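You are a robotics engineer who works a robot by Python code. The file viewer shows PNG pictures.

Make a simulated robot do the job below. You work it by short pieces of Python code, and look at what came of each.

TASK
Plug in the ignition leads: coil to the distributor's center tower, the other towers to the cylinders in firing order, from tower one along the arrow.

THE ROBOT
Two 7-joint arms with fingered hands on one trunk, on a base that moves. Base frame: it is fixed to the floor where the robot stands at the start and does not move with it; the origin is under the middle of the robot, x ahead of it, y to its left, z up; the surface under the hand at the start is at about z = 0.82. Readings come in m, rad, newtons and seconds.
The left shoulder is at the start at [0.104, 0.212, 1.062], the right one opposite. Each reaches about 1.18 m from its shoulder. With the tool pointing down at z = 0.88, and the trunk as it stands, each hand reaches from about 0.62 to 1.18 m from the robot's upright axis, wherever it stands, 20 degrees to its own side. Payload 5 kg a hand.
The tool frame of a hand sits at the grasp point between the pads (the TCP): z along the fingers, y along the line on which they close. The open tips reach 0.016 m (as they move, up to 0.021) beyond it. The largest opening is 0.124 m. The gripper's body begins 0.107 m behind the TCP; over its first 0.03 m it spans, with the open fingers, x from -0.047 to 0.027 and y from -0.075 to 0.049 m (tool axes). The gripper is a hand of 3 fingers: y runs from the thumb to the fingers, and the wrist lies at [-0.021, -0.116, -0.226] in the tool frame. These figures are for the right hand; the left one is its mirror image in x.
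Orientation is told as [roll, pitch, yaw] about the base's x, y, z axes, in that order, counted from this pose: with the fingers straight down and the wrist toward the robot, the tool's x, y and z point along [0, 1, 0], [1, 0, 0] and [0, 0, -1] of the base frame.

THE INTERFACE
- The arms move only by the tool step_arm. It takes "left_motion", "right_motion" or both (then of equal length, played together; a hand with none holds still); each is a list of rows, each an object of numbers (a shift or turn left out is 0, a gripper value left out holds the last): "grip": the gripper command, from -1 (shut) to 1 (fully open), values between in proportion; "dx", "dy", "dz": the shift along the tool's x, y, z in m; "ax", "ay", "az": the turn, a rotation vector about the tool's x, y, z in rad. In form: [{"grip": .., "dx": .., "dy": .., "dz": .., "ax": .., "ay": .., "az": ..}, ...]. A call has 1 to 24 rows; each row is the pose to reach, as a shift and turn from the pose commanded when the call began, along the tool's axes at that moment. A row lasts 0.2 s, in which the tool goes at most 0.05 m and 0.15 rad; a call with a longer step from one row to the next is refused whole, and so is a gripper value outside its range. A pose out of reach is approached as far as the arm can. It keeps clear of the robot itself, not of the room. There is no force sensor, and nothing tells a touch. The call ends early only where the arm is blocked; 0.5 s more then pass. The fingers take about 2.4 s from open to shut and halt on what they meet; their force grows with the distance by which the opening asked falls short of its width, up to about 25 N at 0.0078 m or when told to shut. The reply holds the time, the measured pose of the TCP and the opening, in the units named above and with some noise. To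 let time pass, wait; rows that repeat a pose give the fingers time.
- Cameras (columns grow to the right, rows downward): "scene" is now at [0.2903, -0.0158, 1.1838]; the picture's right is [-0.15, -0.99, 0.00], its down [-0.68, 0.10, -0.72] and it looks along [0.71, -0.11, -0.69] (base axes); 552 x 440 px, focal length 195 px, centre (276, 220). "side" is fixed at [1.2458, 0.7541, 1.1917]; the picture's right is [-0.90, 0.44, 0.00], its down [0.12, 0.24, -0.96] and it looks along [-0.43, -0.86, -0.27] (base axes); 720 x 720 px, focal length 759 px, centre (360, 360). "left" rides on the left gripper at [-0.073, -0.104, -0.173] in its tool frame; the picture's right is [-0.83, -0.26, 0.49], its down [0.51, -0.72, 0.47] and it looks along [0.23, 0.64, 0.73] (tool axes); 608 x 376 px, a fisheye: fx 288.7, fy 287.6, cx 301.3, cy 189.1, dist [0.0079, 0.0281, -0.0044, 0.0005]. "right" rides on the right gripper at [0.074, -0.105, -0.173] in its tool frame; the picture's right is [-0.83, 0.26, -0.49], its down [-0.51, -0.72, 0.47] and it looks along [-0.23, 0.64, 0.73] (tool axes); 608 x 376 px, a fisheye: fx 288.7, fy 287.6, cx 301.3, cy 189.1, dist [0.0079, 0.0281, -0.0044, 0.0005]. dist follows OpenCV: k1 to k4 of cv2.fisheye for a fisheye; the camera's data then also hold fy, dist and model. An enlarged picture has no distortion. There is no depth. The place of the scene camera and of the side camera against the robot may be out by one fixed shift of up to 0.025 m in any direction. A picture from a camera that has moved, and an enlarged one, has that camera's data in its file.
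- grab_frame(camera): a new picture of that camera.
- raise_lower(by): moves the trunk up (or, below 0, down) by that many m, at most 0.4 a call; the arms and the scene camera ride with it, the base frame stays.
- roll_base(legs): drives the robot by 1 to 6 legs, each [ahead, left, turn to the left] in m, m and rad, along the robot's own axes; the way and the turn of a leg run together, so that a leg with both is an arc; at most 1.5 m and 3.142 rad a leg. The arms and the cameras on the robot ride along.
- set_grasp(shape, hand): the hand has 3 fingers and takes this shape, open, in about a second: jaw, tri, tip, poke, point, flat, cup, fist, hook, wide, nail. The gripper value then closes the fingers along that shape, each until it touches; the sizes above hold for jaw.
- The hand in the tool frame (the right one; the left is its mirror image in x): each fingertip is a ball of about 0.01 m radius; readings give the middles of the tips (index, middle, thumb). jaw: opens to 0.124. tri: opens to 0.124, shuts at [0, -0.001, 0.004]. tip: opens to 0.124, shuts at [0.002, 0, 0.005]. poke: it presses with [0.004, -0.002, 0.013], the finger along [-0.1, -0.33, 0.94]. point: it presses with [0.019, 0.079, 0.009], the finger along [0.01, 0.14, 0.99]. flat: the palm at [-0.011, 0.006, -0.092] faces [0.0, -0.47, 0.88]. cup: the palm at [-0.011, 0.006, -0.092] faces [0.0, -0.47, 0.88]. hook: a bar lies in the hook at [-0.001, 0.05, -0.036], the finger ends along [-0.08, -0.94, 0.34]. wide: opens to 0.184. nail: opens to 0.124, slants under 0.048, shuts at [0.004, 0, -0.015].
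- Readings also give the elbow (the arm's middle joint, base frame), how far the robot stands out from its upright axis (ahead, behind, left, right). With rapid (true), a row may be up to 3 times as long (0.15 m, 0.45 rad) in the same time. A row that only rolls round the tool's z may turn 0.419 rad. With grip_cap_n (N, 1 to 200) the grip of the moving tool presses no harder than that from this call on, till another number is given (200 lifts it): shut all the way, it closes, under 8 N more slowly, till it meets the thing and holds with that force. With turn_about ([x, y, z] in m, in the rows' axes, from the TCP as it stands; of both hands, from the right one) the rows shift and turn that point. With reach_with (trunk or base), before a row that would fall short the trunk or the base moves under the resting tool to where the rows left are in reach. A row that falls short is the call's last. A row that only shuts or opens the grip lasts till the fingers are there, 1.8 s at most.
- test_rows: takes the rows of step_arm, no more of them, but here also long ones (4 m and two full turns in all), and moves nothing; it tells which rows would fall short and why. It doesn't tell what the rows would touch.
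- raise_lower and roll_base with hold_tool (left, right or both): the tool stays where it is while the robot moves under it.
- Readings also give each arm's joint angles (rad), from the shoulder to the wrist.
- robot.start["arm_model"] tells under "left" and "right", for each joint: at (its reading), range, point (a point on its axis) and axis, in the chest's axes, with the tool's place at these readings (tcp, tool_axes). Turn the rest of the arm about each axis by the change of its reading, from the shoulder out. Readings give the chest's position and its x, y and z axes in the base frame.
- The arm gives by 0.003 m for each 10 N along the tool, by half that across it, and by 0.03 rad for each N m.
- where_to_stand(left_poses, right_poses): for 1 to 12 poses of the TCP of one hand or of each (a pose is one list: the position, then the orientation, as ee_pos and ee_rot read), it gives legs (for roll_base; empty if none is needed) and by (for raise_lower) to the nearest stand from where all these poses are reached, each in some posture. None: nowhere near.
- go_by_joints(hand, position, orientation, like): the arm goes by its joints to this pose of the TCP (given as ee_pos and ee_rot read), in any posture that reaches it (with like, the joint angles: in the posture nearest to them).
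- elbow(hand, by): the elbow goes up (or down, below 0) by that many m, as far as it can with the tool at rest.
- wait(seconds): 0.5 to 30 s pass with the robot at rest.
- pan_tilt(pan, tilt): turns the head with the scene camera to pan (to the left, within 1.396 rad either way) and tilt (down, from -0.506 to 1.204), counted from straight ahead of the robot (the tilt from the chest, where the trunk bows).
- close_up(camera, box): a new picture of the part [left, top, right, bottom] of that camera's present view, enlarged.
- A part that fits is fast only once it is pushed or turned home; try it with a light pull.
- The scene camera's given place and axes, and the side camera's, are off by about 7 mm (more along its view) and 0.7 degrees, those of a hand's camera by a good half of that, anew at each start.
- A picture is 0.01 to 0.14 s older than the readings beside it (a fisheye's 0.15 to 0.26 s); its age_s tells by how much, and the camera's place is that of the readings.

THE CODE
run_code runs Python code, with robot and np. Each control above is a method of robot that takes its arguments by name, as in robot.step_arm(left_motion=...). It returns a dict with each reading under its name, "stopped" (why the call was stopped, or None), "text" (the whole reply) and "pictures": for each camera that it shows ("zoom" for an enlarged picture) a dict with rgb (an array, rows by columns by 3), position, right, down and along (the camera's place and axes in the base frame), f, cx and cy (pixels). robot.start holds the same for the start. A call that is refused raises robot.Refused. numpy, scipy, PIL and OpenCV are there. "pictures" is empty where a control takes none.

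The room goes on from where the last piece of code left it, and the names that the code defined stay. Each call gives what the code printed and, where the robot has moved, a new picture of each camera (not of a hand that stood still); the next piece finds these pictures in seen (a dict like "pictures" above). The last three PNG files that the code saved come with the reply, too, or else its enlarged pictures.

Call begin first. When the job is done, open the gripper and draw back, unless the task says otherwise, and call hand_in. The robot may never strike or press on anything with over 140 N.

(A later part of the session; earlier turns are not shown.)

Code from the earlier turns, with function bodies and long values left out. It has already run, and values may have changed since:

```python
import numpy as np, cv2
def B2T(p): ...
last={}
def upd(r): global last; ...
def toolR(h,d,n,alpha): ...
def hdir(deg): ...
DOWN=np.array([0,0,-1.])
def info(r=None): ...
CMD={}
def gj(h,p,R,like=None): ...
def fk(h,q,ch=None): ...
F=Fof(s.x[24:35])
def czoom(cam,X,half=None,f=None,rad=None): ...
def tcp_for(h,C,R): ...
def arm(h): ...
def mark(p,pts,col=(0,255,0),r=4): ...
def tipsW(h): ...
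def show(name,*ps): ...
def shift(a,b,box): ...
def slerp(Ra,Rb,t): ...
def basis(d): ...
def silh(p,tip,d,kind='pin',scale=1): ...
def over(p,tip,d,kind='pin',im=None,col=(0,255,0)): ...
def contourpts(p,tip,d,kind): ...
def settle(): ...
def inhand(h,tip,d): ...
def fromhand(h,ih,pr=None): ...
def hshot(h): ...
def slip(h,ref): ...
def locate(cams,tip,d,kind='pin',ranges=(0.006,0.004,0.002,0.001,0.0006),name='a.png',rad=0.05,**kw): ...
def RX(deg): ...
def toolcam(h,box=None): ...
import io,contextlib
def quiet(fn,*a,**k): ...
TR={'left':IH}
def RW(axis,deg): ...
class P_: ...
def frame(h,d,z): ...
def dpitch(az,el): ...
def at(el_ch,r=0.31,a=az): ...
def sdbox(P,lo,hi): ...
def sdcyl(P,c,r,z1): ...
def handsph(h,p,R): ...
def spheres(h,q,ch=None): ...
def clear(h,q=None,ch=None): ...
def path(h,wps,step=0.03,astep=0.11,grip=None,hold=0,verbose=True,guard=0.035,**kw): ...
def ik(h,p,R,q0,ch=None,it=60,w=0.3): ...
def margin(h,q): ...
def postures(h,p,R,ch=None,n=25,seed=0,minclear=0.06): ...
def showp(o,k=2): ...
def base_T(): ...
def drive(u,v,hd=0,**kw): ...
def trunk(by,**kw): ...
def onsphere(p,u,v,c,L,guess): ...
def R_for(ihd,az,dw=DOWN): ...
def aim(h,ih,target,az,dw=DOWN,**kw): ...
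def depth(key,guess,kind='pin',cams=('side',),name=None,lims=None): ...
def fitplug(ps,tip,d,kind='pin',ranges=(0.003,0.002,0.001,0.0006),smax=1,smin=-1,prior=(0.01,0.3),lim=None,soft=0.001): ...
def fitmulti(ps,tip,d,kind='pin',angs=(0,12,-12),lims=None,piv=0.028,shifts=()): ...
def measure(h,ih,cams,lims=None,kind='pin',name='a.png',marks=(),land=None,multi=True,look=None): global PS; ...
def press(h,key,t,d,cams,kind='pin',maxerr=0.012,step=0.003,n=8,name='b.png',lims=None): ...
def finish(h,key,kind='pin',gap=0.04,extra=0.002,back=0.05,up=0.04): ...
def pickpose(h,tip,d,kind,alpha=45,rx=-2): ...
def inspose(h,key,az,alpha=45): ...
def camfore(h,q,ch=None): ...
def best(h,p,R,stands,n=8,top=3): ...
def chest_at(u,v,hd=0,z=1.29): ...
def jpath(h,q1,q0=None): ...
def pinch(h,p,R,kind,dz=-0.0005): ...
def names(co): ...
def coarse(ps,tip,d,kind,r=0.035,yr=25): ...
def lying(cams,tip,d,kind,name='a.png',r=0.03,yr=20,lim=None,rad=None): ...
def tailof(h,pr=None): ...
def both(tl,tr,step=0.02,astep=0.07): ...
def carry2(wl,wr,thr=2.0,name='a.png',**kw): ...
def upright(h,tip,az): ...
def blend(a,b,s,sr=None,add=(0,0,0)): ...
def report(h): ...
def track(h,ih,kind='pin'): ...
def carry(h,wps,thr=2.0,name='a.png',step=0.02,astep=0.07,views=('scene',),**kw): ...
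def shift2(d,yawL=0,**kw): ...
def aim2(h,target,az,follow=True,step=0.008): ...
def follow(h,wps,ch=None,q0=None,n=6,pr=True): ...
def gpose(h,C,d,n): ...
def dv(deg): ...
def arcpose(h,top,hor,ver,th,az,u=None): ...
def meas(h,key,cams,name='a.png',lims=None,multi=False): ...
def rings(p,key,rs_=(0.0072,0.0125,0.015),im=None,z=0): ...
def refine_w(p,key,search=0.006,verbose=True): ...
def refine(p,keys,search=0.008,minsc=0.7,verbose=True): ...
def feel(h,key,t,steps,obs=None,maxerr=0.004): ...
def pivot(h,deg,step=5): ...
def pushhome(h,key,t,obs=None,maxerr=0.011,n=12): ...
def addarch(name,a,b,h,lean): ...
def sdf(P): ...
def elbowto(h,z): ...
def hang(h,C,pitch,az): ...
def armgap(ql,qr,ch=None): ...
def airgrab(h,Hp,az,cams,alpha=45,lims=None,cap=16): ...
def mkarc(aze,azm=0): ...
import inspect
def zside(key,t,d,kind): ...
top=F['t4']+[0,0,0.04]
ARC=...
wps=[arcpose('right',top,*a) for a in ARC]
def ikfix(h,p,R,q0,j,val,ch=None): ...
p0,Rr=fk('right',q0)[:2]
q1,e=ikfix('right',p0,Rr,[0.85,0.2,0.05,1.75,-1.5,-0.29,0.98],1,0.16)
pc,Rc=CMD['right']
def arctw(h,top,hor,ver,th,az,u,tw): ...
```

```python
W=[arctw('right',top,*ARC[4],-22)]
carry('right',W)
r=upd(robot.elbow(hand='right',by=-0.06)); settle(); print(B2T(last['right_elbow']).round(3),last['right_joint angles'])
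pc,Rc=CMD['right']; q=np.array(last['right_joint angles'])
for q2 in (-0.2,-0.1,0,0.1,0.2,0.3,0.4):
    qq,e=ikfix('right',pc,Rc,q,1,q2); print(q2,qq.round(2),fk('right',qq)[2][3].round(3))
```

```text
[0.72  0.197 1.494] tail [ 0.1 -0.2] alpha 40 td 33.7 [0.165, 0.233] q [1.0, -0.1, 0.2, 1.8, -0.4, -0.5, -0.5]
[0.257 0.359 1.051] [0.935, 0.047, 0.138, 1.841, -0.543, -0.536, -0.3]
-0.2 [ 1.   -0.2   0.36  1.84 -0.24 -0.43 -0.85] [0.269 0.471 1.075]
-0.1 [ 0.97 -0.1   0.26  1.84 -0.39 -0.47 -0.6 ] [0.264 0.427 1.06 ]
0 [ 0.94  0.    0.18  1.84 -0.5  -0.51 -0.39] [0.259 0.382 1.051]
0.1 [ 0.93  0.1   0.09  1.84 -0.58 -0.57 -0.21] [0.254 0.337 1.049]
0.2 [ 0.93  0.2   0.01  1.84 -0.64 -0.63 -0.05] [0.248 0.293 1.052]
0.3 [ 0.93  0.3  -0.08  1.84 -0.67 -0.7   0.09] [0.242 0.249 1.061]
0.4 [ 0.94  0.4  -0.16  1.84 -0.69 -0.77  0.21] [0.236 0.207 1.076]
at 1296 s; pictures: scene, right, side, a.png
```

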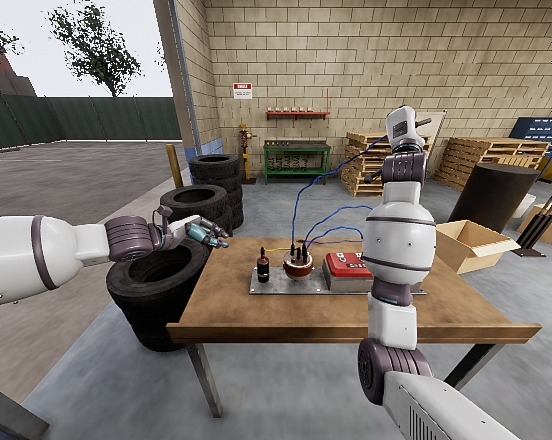

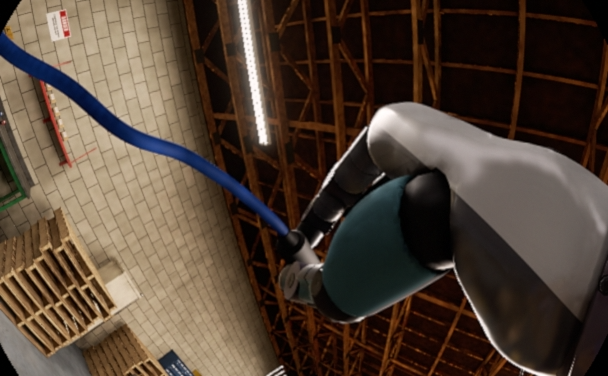

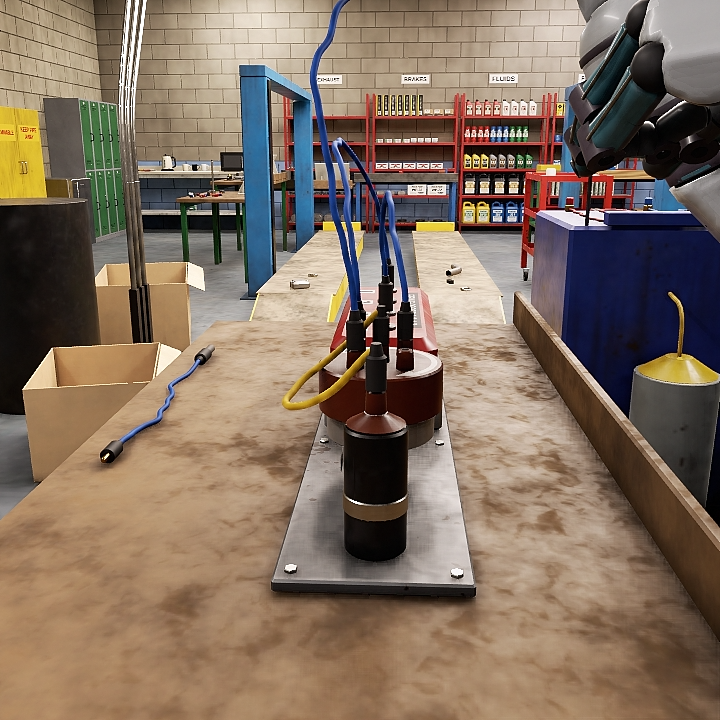

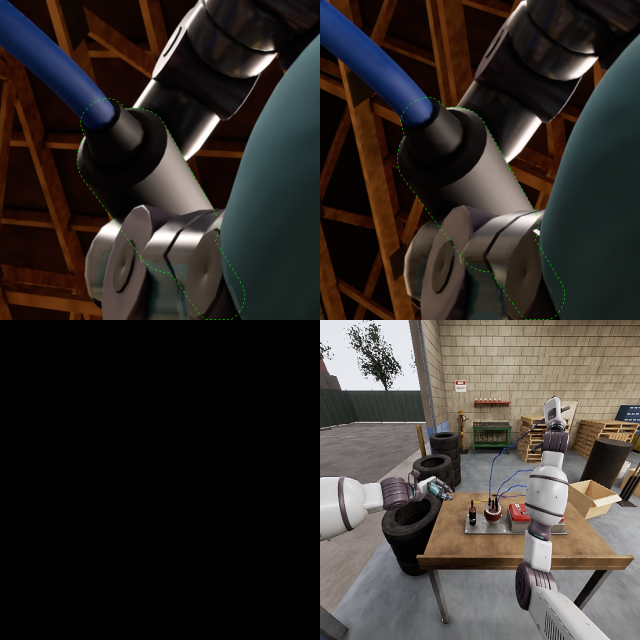

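```python
carry('right',[arctw('right',top,0.285,0.48,56,0,0.725,-18)])
print(last['right_joint angles'])
if last['right_joint angles'][1]>0.14:
    r=upd(robot.elbow(hand='right',by=0.07)); settle(); print(B2T(last['right_elbow']).round(3),last['right_joint angles'])
follow('right',wps[4:]+[upright('right',F['w2']-[0,0,0.041],0)],n=12)
```

```text
[0.72  0.226 1.52 ] tail [0.1 0.5] alpha 40 td 34.9 [0.177, 0.221] q [0.9, 0.2, 0.0, 1.8, -0.6, -0.4, -0.2]
[0.911, 0.215, 0.003, 1.833, -0.579, -0.422, -0.222]
[0.219 0.128 1.116] [0.984, 0.602, -0.36, 1.836, -0.806, -0.691, 0.387]
   [0.72 0.2  1.49] [ 0.86  0.42 -0.16  1.75 -1.38 -0.53  1.06] e 0.0000 elb [0.21 0.2  1.05] [0.207, 0.182]
   [0.71 0.15 1.41] [ 0.77  0.33 -0.06  1.77 -1.32 -0.66  1.15] e 0.0000 elb [0.19 0.23 1.01] [0.188, 0.165]
   [0.7  0.12 1.33] [ 0.71  0.23  0.03  1.77 -1.25 -0.76  1.22] e 0.0000 elb [0.17 0.28 0.99] [0.166, 0.148]
   [0.7  0.11 1.26] [ 0.67  0.13  0.11  1.77 -1.14 -0.86  1.28] e 0.0000 elb [0.16 0.32 0.97] [0.153, 0.136]
   [0.7  0.11 1.18] [ 0.66  0.03  0.19  1.75 -1.01 -0.95  1.32] e 0.0000 elb [0.16 0.36 0.96] [0.14, 0.123]
   [0.7  0.12 1.11] [ 0.69 -0.05  0.3   1.73 -0.83 -1.05  1.35] e 0.0000 elb [0.17 0.4  0.97] [0.136, 0.084]
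   [0.72 0.13 1.06] [ 0.74 -0.1   0.42  1.66 -0.63 -1.15  1.38] e 0.0000 elb [0.19 0.42 0.98] [0.132, 0.052]
   [0.73 0.13 0.98] [ 0.7  -0.11  0.45  1.54 -0.66 -1.02  1.5 ] e 0.0000 elb [0.17 0.43 0.97] [0.083, 0.025]
at 1300 s; pictures: scene, right, side, a.png
```

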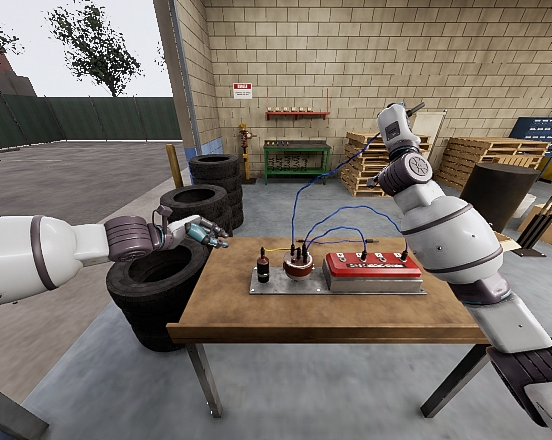

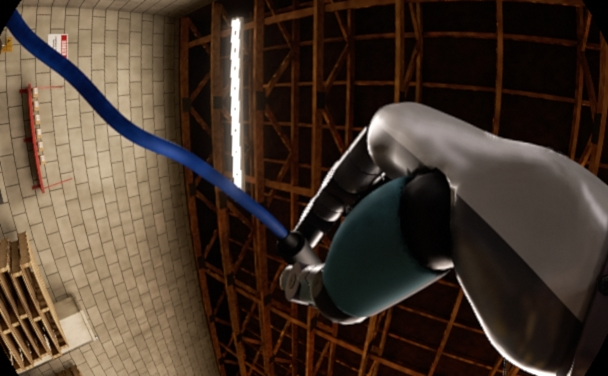

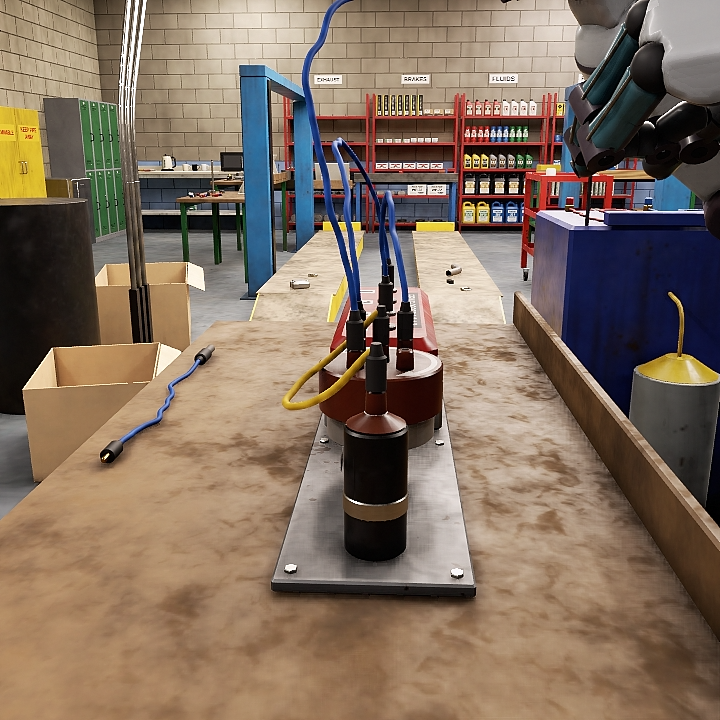

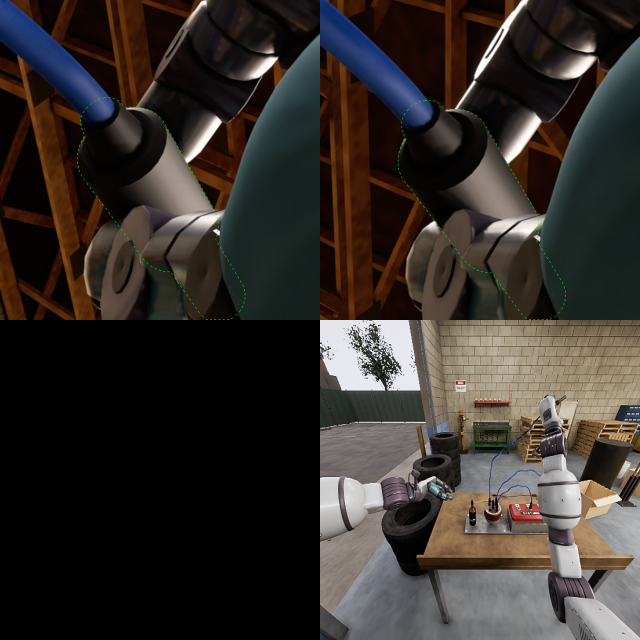

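```python
ok=carry('right',wps[4:6],views=('side',),name='b.png')
if ok:
    elbowto('right',1.08)
    ok=carry('right',wps[6:8],views=('side',))
info()
```

```text
[0.72  0.197 1.492] tail [-0.2 -0.5] alpha 40 td 33.6 [0.208, 0.18] q [0.9, 0.4, -0.2, 1.7, -1.4, -0.5, 1.1]
[0.71  0.151 1.413] tail [-0.  -0.6] alpha 39 td 35.6 [0.188, 0.165] q [0.8, 0.3, -0.1, 1.8, -1.3, -0.7, 1.1]
right elbow [0.17 0.13 1.07] [0.83, 0.61, -0.34, 1.76, -1.18, -0.95, 1.28] {'arm': (0.22, 'fore', 'lip'), 'hand': (0.165, 'cam', 'arch2')}
[0.705 0.122 1.334] tail [-0.   0.1] alpha 39 td 34.5 [0.194, 0.149] q [0.7, 0.5, -0.3, 1.8, -1.1, -1.1, 1.4]
[0.7   0.11  1.256] tail [ 0.1 -0.4] alpha 39 td 34.0 [0.171, 0.138] q [0.7, 0.4, -0.2, 1.8, -1.0, -1.1, 1.5]
left p [0.5712 0.7774 1.171 ] z [ 0.212 -0.788 -0.578] x [-0.151  0.558 -0.816] gap 0.0296 tip elbow [0.096 1.244 1.366] 
   q [1.78, 1.196, -1.808, 2.059, -2.368, 0.405, -1.161] tips [[-0.0011, 0.0235, 0.0054], [0.0132, -0.0037, -0.057], [-0.0009, -0.0252, 0.0029]]
right p [0.7001 0.109  1.2552] z [ 0.759 -0.552 -0.346] x [0.651 0.629 0.425] gap 0.0145 tip elbow [0.145 0.189 1.009] 
   q [0.681, 0.44, -0.171, 1.766, -0.991, -1.147, 1.466] tips [[0.0032, 0.0165, 0.0047], [-0.0116, -0.003, -0.0718], [-0.0002, -0.0173, 0.0028]]
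base [-0.1185  0.5971] 0.015 chest [-0.123   0.5957  1.3724] trunk [-0.551, 0.012] stopped None t 1310.3
at 1310 s; pictures: scene, right, side, b.png, a.png
```

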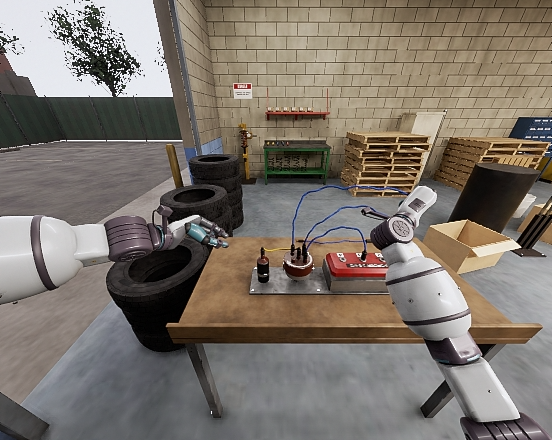

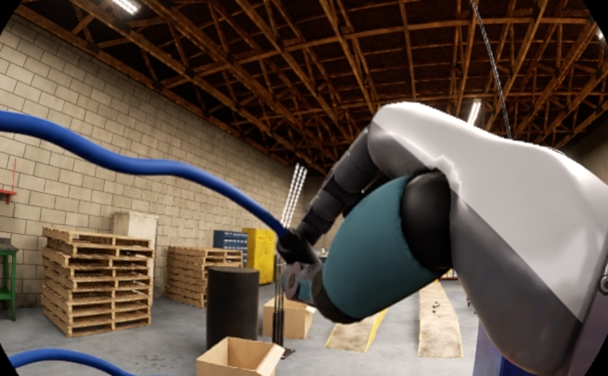

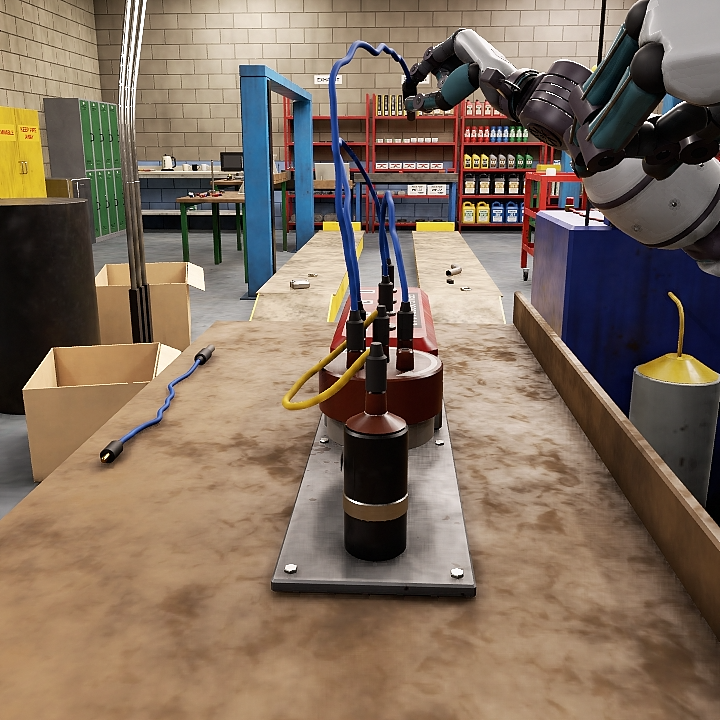

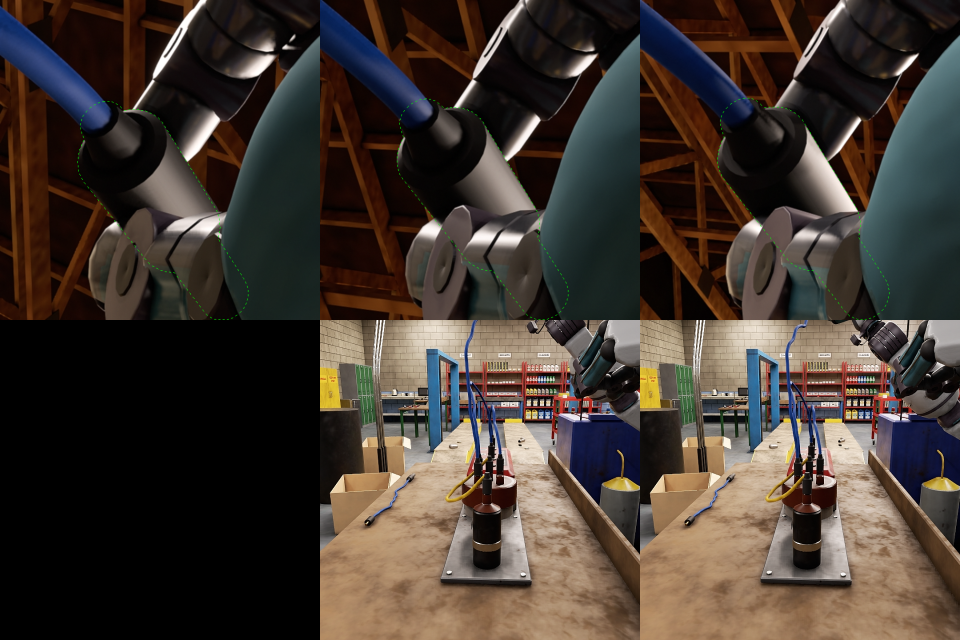

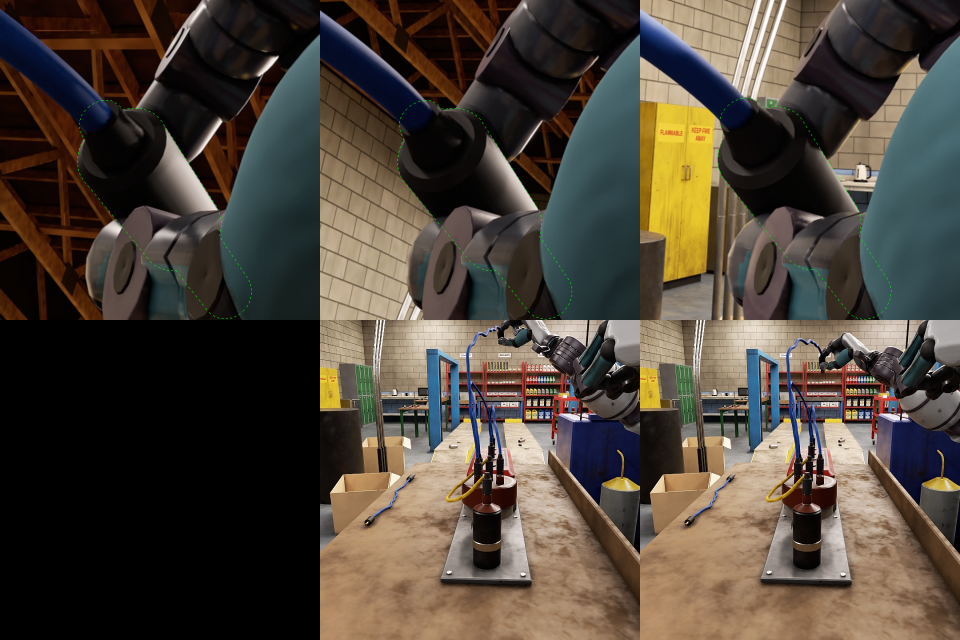

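```python
ok=carry('right',wps[8:10]+[arcpose('right',top,0.405,0.085,180,0,0.72)],views=('side',),name='b.png')
t,d=measure('right',TR['right'],['side','right'],lims=[None,(0.066,1)],kind='stem',multi=True); TR['right']=inhand('right',t,d); report('right'); info()
```

```text
[0.7   0.111 1.179] tail [-0.   0.1] alpha 39 td 34.0 [0.15, 0.124] q [0.6, 0.3, -0.1, 1.7, -0.9, -1.2, 1.5]
[0.705 0.12  1.114] tail [-0.1  0.1] alpha 39 td 34.0 [0.141, 0.084] q [0.6, 0.2, 0.0, 1.7, -0.7, -1.3, 1.6]
[0.715 0.13  1.077] tail [-0.5  0.3] alpha 38 td 35.4 [0.142, 0.061] q [0.7, 0.2, 0.1, 1.7, -0.4, -1.4, 1.7]
multi fit tip [0.7177 0.1271 1.0134] d [-0.044 -0.009 -0.999] off [-0.5 -0.7] n 262 inl 0.87
right alpha 36.2 side 3.6  s 61.7 mm  outward offset 1.2 mm  td 35.4
left p [0.5712 0.7774 1.1711] z [ 0.212 -0.788 -0.578] x [-0.151  0.558 -0.816] gap 0.0296 tip elbow [0.098 1.242 1.368] 
   q [1.778, 1.196, -1.808, 2.059, -2.368, 0.405, -1.161] tips [[-0.0011, 0.0235, 0.0054], [0.0132, -0.0037, -0.057], [-0.0009, -0.0252, 0.0029]]
right p [0.7151 0.1308 1.0753] z [ 0.778 -0.001 -0.629] x [ 0.627 -0.064  0.776] gap 0.013 tip elbow [0.157 0.291 0.974] 
   q [0.668, 0.199, 0.113, 1.688, -0.44, -1.358, 1.714] tips [[0.0029, 0.0178, 0.0048], [-0.0116, -0.003, -0.0718], [-0.0003, -0.0174, 0.0042]]
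base [-0.1185  0.5971] 0.015 chest [-0.1231  0.5958  1.3725] trunk [-0.551, 0.012] stopped None t 1316.5
at 1316 s; pictures: scene, right, side, b.png, a.png
```

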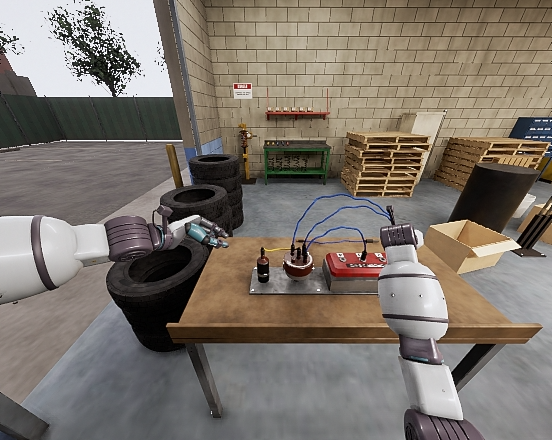

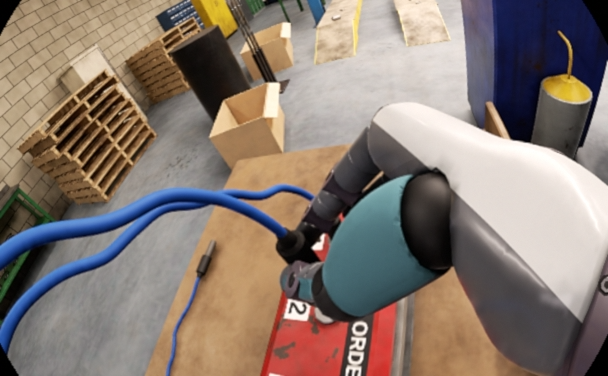

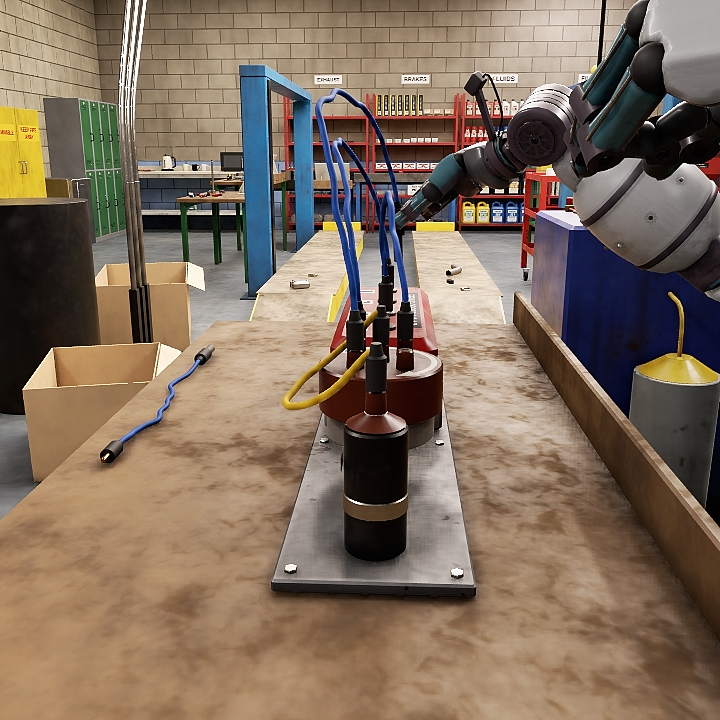

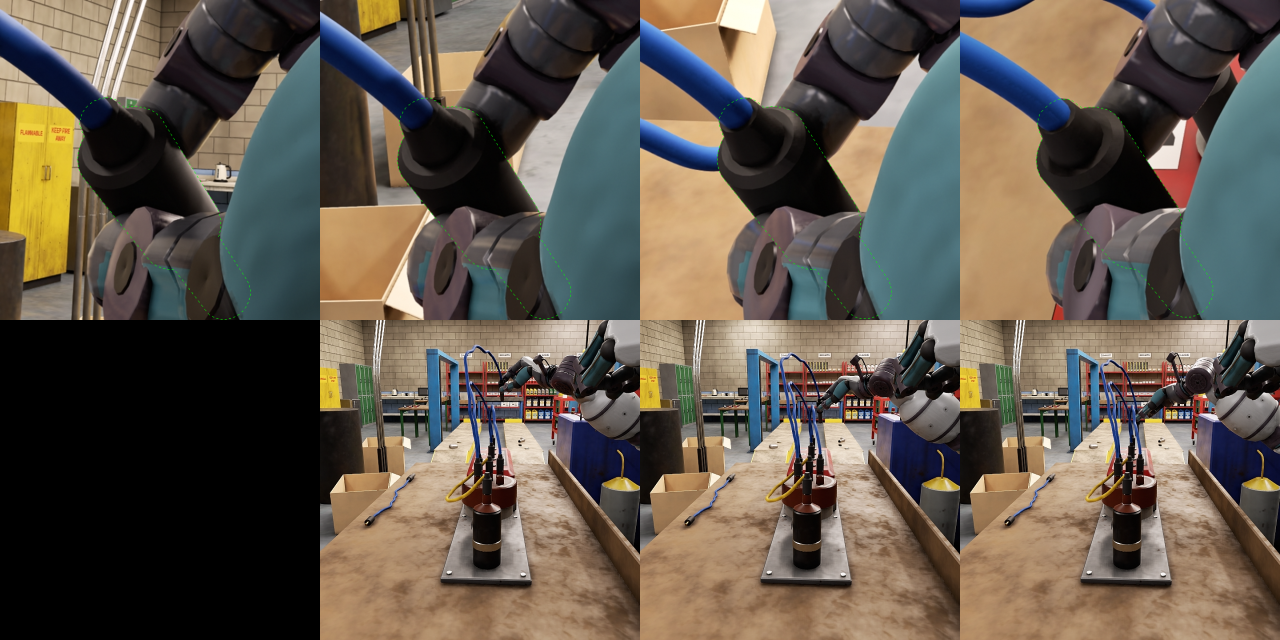

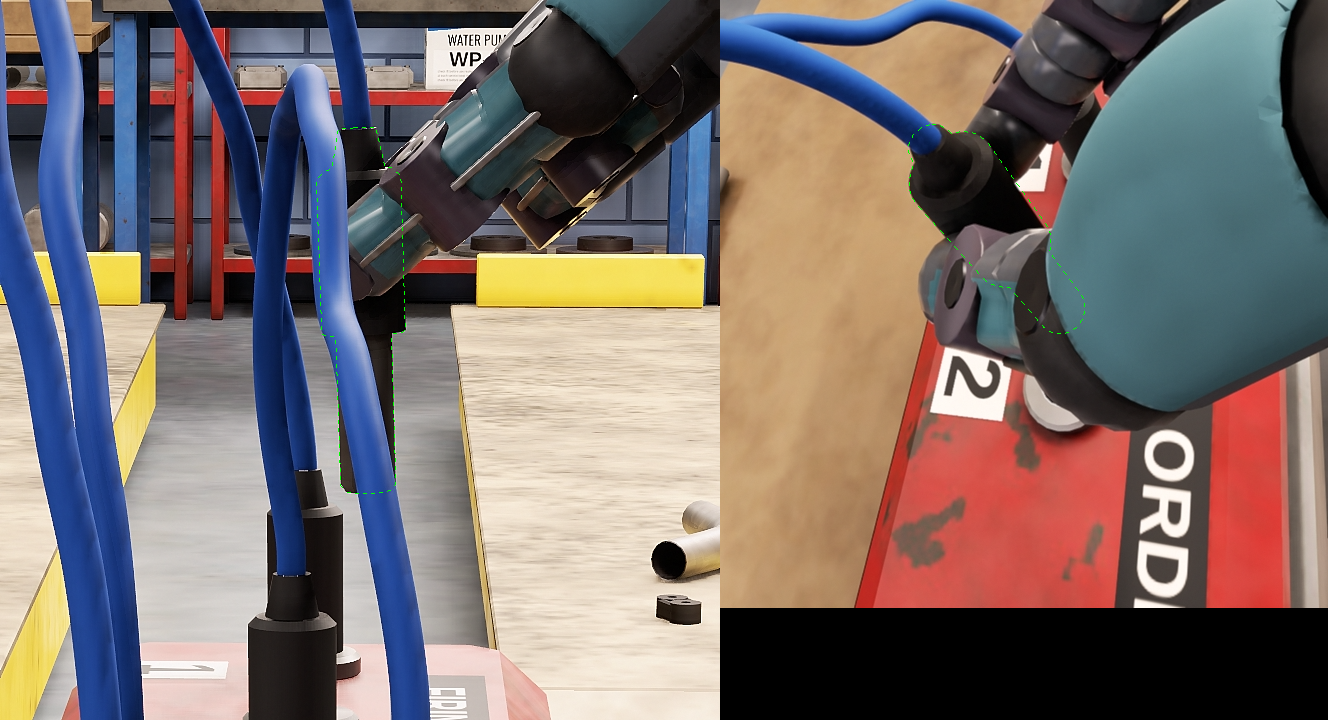

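```python
WKEY='w2'
Ro=toolR('left',DOWN,hdir(-78),30)
W=[(np.array([0.59,0.60,1.10]),Ro),(np.array([0.615,0.43,1.03]),Ro)]
ql=follow('left',W)
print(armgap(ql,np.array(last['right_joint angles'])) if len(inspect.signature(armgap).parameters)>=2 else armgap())
```

```text
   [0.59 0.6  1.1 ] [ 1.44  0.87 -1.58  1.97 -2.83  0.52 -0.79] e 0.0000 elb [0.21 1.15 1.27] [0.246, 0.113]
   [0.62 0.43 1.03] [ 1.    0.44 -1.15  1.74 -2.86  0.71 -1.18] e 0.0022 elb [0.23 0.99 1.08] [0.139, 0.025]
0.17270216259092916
at 1316 s; pictures: none, as the robot has not moved
```

```python
Ro=toolR('left',DOWN,hdir(-90),38)
W=[(np.array([0.58,0.62,1.12]),Ro),(np.array([0.595,0.41,1.02]),Ro)]
ql=follow('left',W,n=12)
qr,e=ik('right',*upright('right',F['w2']-[0,0,0.041],0),np.array(last['right_joint angles']))
print(armgap(ql,qr),clear('left',ql),clear('right',qr),qr.round(2))
path('left',W[:1],step=0.03); elbowto('left',1.40)
ql=follow('left',W[1:],n=12); print(armgap(ql,qr),clear('left',ql))
```

```text
[0.58 0.62 1.12] [ 1.75  0.88 -1.86  1.93 -2.35  0.33 -1.24] e 0.0000 elb [0.22 1.16 1.36] [0.299, 0.133]
   [0.6  0.41 1.02] [ 1.43  0.48 -1.65  1.7  -2.71  0.53 -1.03] e 0.0000 elb [0.31 1.   1.23] [0.19, 0.041]
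0.15666005122880416 {'arm': (0.19, 'fore', 'lip'), 'hand': (0.041, 'hand', 'arch2')} {'arm': (0.08, 'fore', 'lip'), 'hand': (0.03, 'hand', 'p_w1')} [ 0.59  0.17  0.11  1.55 -0.5  -1.14  1.87]
left at [0.5806 0.6179 1.1204] err mm [ 0.6 -2.1  0.4] gap 0.0296 q [1.76, 0.88, -1.86, 1.93, -2.34, 0.33, -1.24] {'arm': (0.3, 'fore', 'lip'), 'hand': (0.133, 'hand', 'p_coil')}
left elbow [0.23 1.15 1.4 ] [1.88, 0.85, -2.01, 1.93, -2.5, 0.28, -1.02] {'arm': (0.305, 'fore', 'lip'), 'hand': (0.134, 'hand', 'p_coil')}
   [0.6  0.41 1.02] [ 1.52  0.47 -1.77  1.71 -2.78  0.5  -0.86] e 0.0000 elb [0.32 1.   1.26] [0.198, 0.041]
0.15521946635276695 {'arm': (0.198, 'fore', 'lip'), 'hand': (0.041, 'hand', 'arch2')}
at 1320 s; pictures: scene, left, side
```

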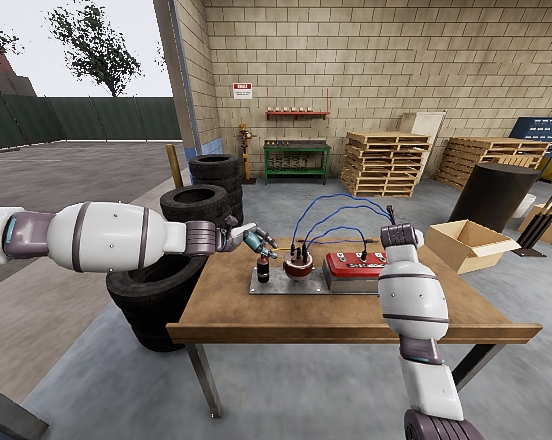

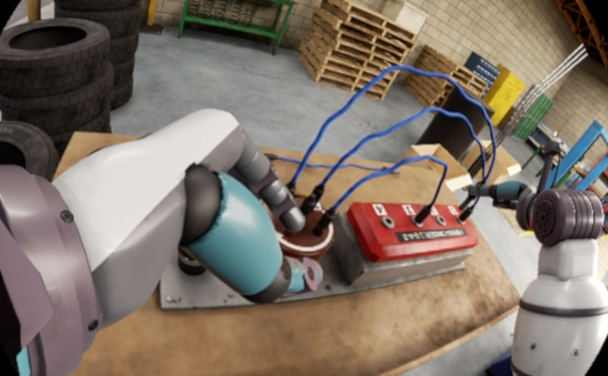

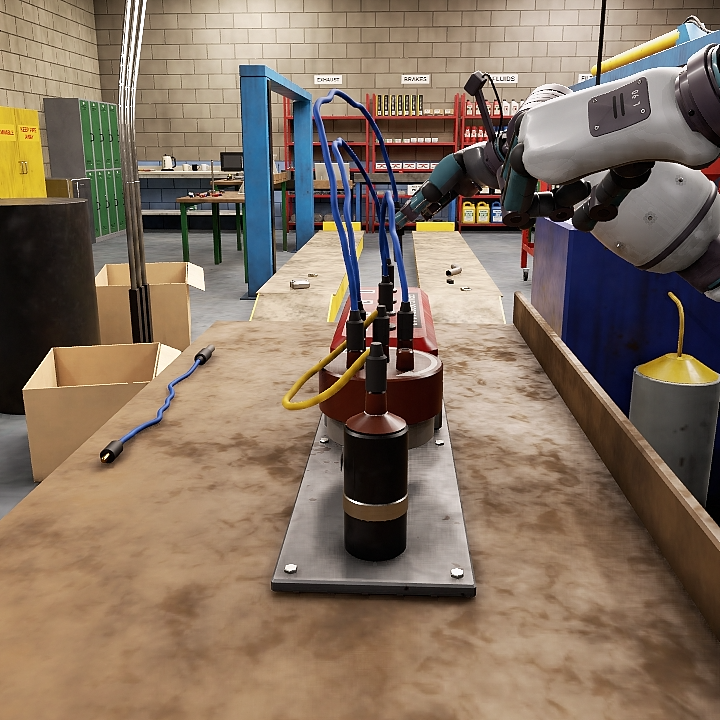

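```python
Ro=toolR('left',DOWN,hdir(-98),38)
W=[(np.array([0.58,0.35,1.02]),Ro)]
ql=follow('left',W,n=12); print(armgap(ql,qr),clear('left',ql))
path('left',W,step=0.025); settle()
aim2('right',F['w2']+[0,0,0.016],0,follow=False)
t,d=meas('right','w2',['side','right','left'])
```

```text
[0.58 0.35 1.02] [ 1.57  0.36 -1.83  1.62 -2.69  0.39 -0.94] e 0.0000 elb [0.35 0.95 1.28] [0.201, 0.062]
0.09436570530567448 {'arm': (0.201, 'fore', 'lip'), 'hand': (0.062, 'hand', 'arch2')}
left at [0.5819 0.3476 1.0202] err mm [ 1.9 -2.4  0.2] gap 0.0296 q [1.53, 0.36, -1.77, 1.61, -2.6, 0.4, -1.06] {'arm': (0.197, 'fore', 'lip'), 'hand': (0.059, 'hand', 'arch2')}
collar left w2 shift mm [-1.  -2.1] score 0.32
multi fit tip [0.7345 0.1317 0.9735] d [ 0.006  0.036 -0.999] off [-0.7 -2. ] n 429 inl 0.78
right alpha 36.5 side 1.6  s 61.0 mm  outward offset 1.2 mm  td 35.4
tip-hole mm [ 0.3  2.3 16.7] [ 0.006  0.036 -0.999]
at 1326 s; pictures: scene, right, left, side, a.png
```

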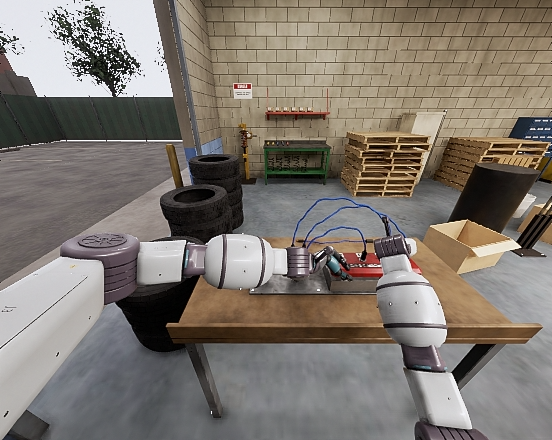

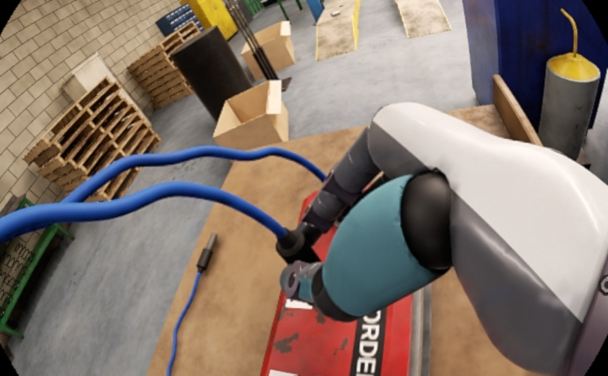

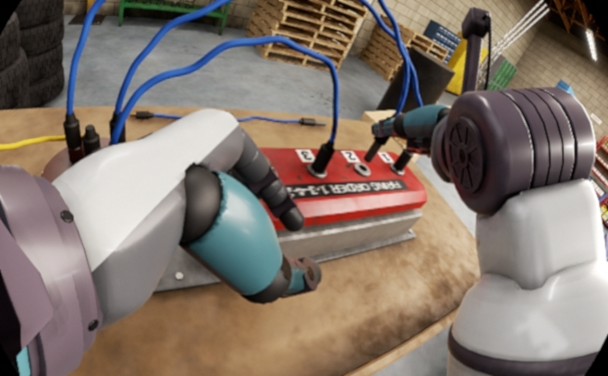

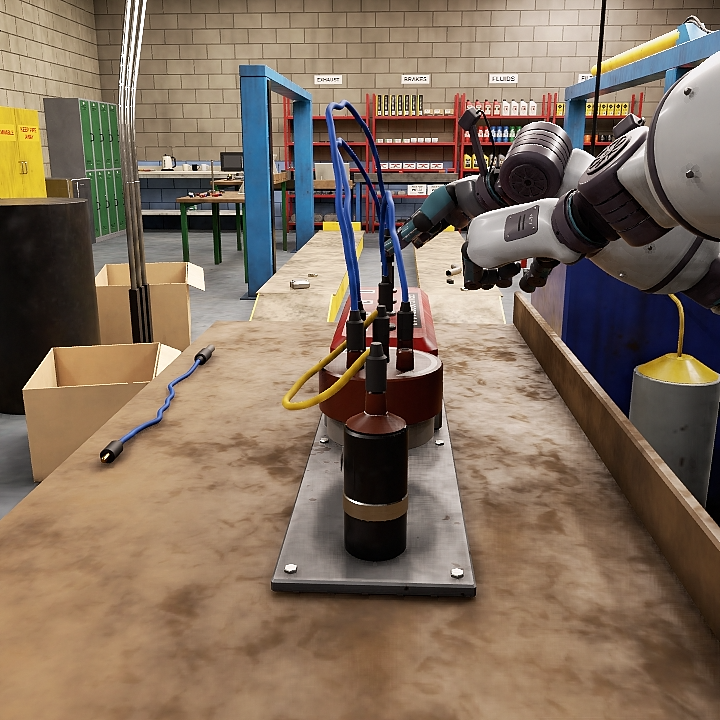

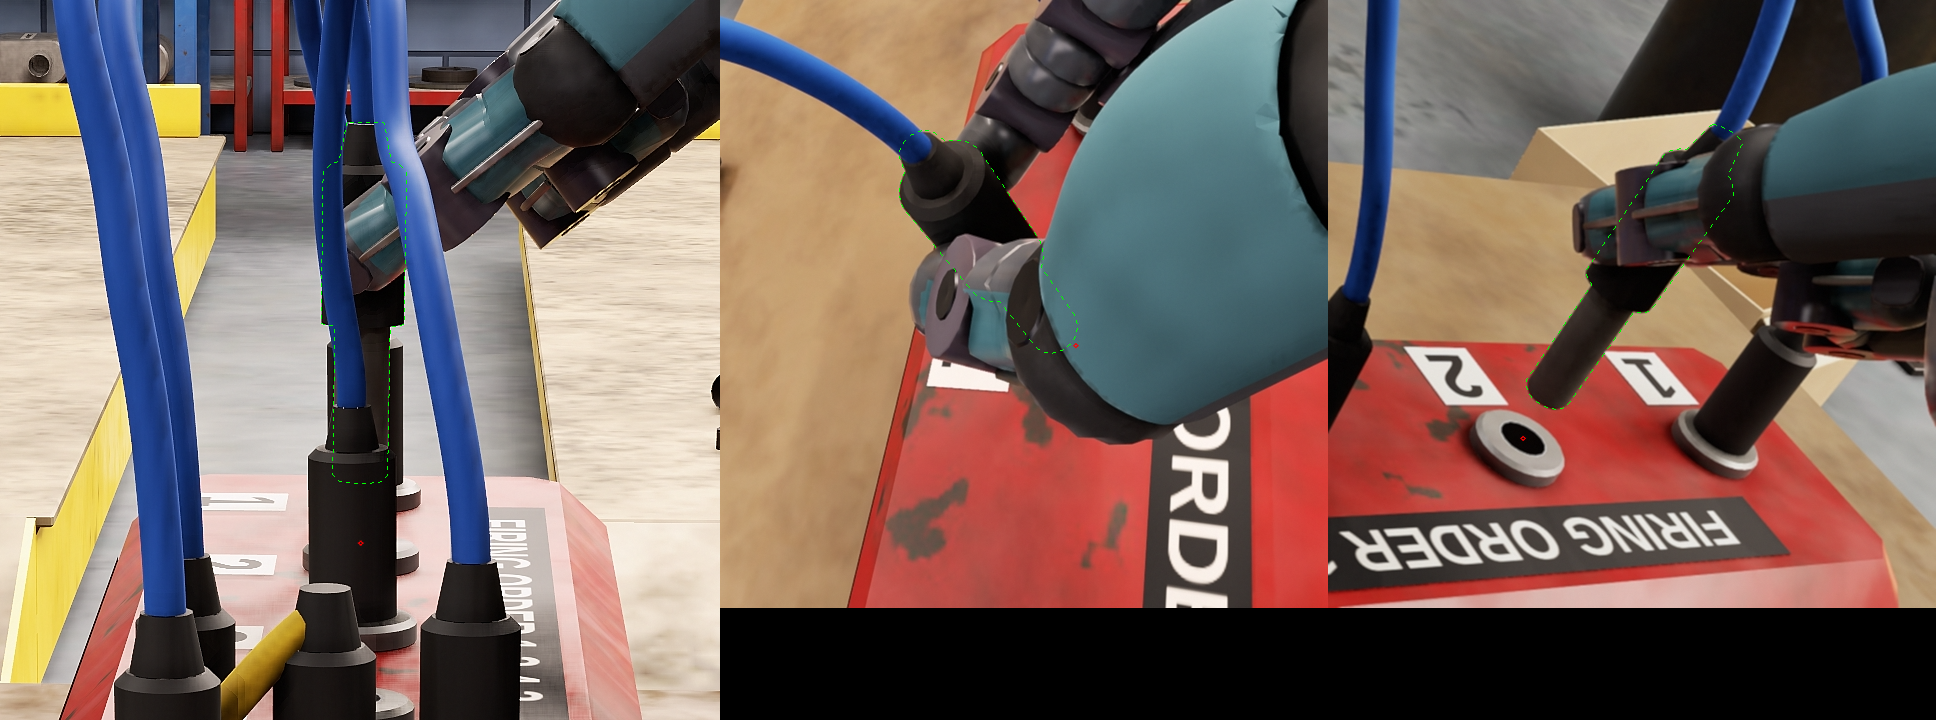

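```python
aim2('right',F['w2']+[0,0,0.006],0,follow=False)
t,d=meas('right','w2',['side','right','left'])
```

```text
collar left w2 shift mm [-0.8 -1.7] score 0.27
multi fit tip [0.7346 0.1295 0.9625] d [ 0.005 -0.01  -1.   ] off [-0.2 -1.8] n 413 inl 0.72
right alpha 36.8 side 2.1  s 61.2 mm  outward offset 1.2 mm  td 35.4
tip-hole mm [0.4 0.2 5.8] [ 0.005 -0.01  -1.   ]
at 1327 s; pictures: scene, right, side, a.png
```

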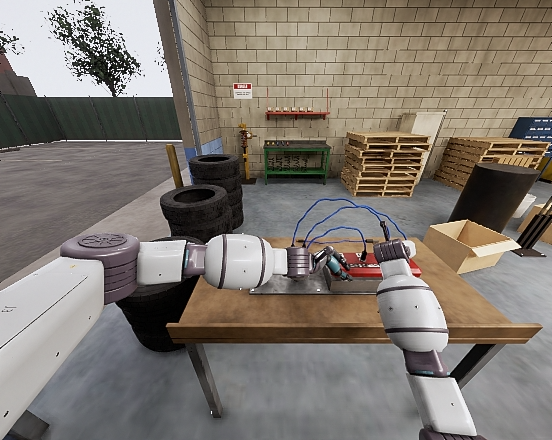

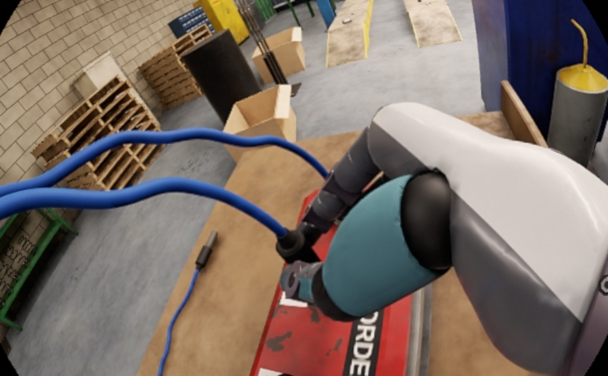

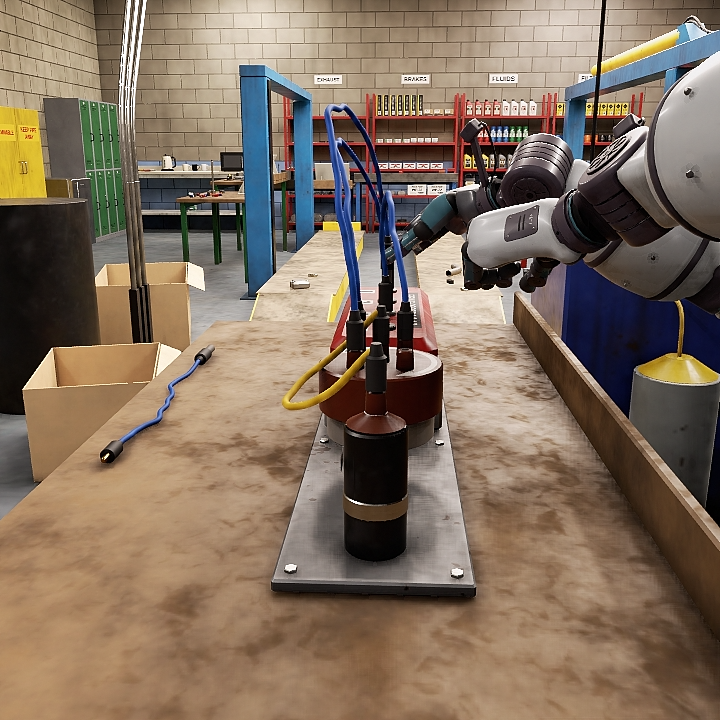

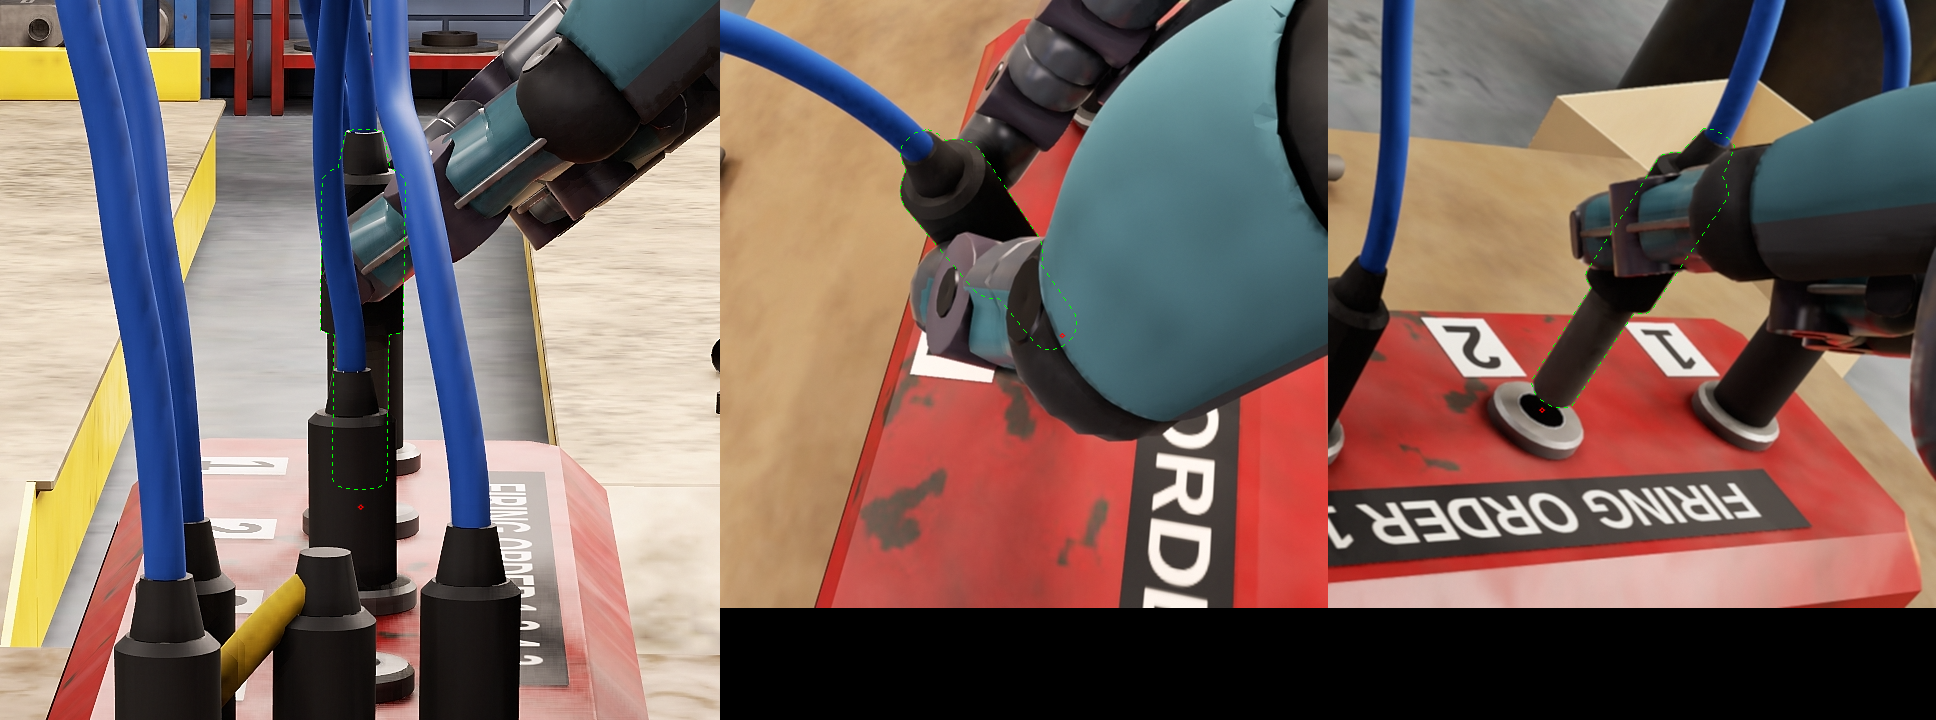

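```python
zside0=zside
OBS='left'
def zside(key,t,d,kind):
    if not(OBS and kind=='stem'): return zside0(key,t,d,kind)
    p=refine_w(czoom(OBS,F[key]+[0,0,0.025],rad=0.055),key,verbose=False); s_=czoom('side',F[key]+[0,0,0.04],rad=0.06); best_=None
    for g in (-0.002,0,0.002,0.004,0.006):
        buf=io.StringIO(); lo=max(0,F[key][2]-t[2]+g+0.006) if F[key][2]-t[2]+g>-0.002 else 0
        with contextlib.redirect_stdout(buf): tt,dd=fitplug([p,s_],t+[0,0,-g],d,kind,ranges=(0.0015,0.001,0.0006),lim=[(lo,1),(max(lo,0.035),1)],prior=(0.002,0.02))
        s=buf.getvalue().split(); sc=int(s[-3])*float(s[-1])
        if best_ is None or sc>best_[0]: best_=(sc,tt,dd)
    sc,tt,dd=best_; print('   v %.1f dv %.3f'%((tt[1]-F[key][1])*1000,dd[1]),end=' ')
    return tt,dd,p
t=feel('right','w2',t,[[-0.0003,-0.0002,-0.003],[0,0,-0.002],[0,0,-0.002],[0,0,-0.002],[0,0,-0.002],[0,0,-0.002]])
```

```text
v -2.0 dv -0.006 [-0.3 -0.2 -3. ] tip [0.1 1.9] du 0.003 err [ 2.   0.6 -0.8]
   v -2.7 dv -0.005 [ 0.  0. -2.] tip [0.1 0.6] du 0.002 err [ 0.4 -0.7 -0.6]
   v -3.3 dv -0.011 [ 0.  0. -2.] tip [ 0.1 -1.8] du 0.009 err [ 0.4  0.3 -0.5]
   v -1.7 dv 0.026 [ 0.  0. -2.] tip [-0.3 -4.2] du 0.000 err [-0.3 -0.3 -0.7]
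   v -1.4 dv 0.058 [ 0.  0. -2.] tip [ 0.  -5.9] du 0.003 err [-0.2 -0.5 -1.1]
   v -0.3 dv 0.107 [ 0.  0. -2.] tip [ 0.2 -7.6] du 0.003 err [-0.   0.5  0.1]
at 1333 s; pictures: scene, right, side, a.png
```

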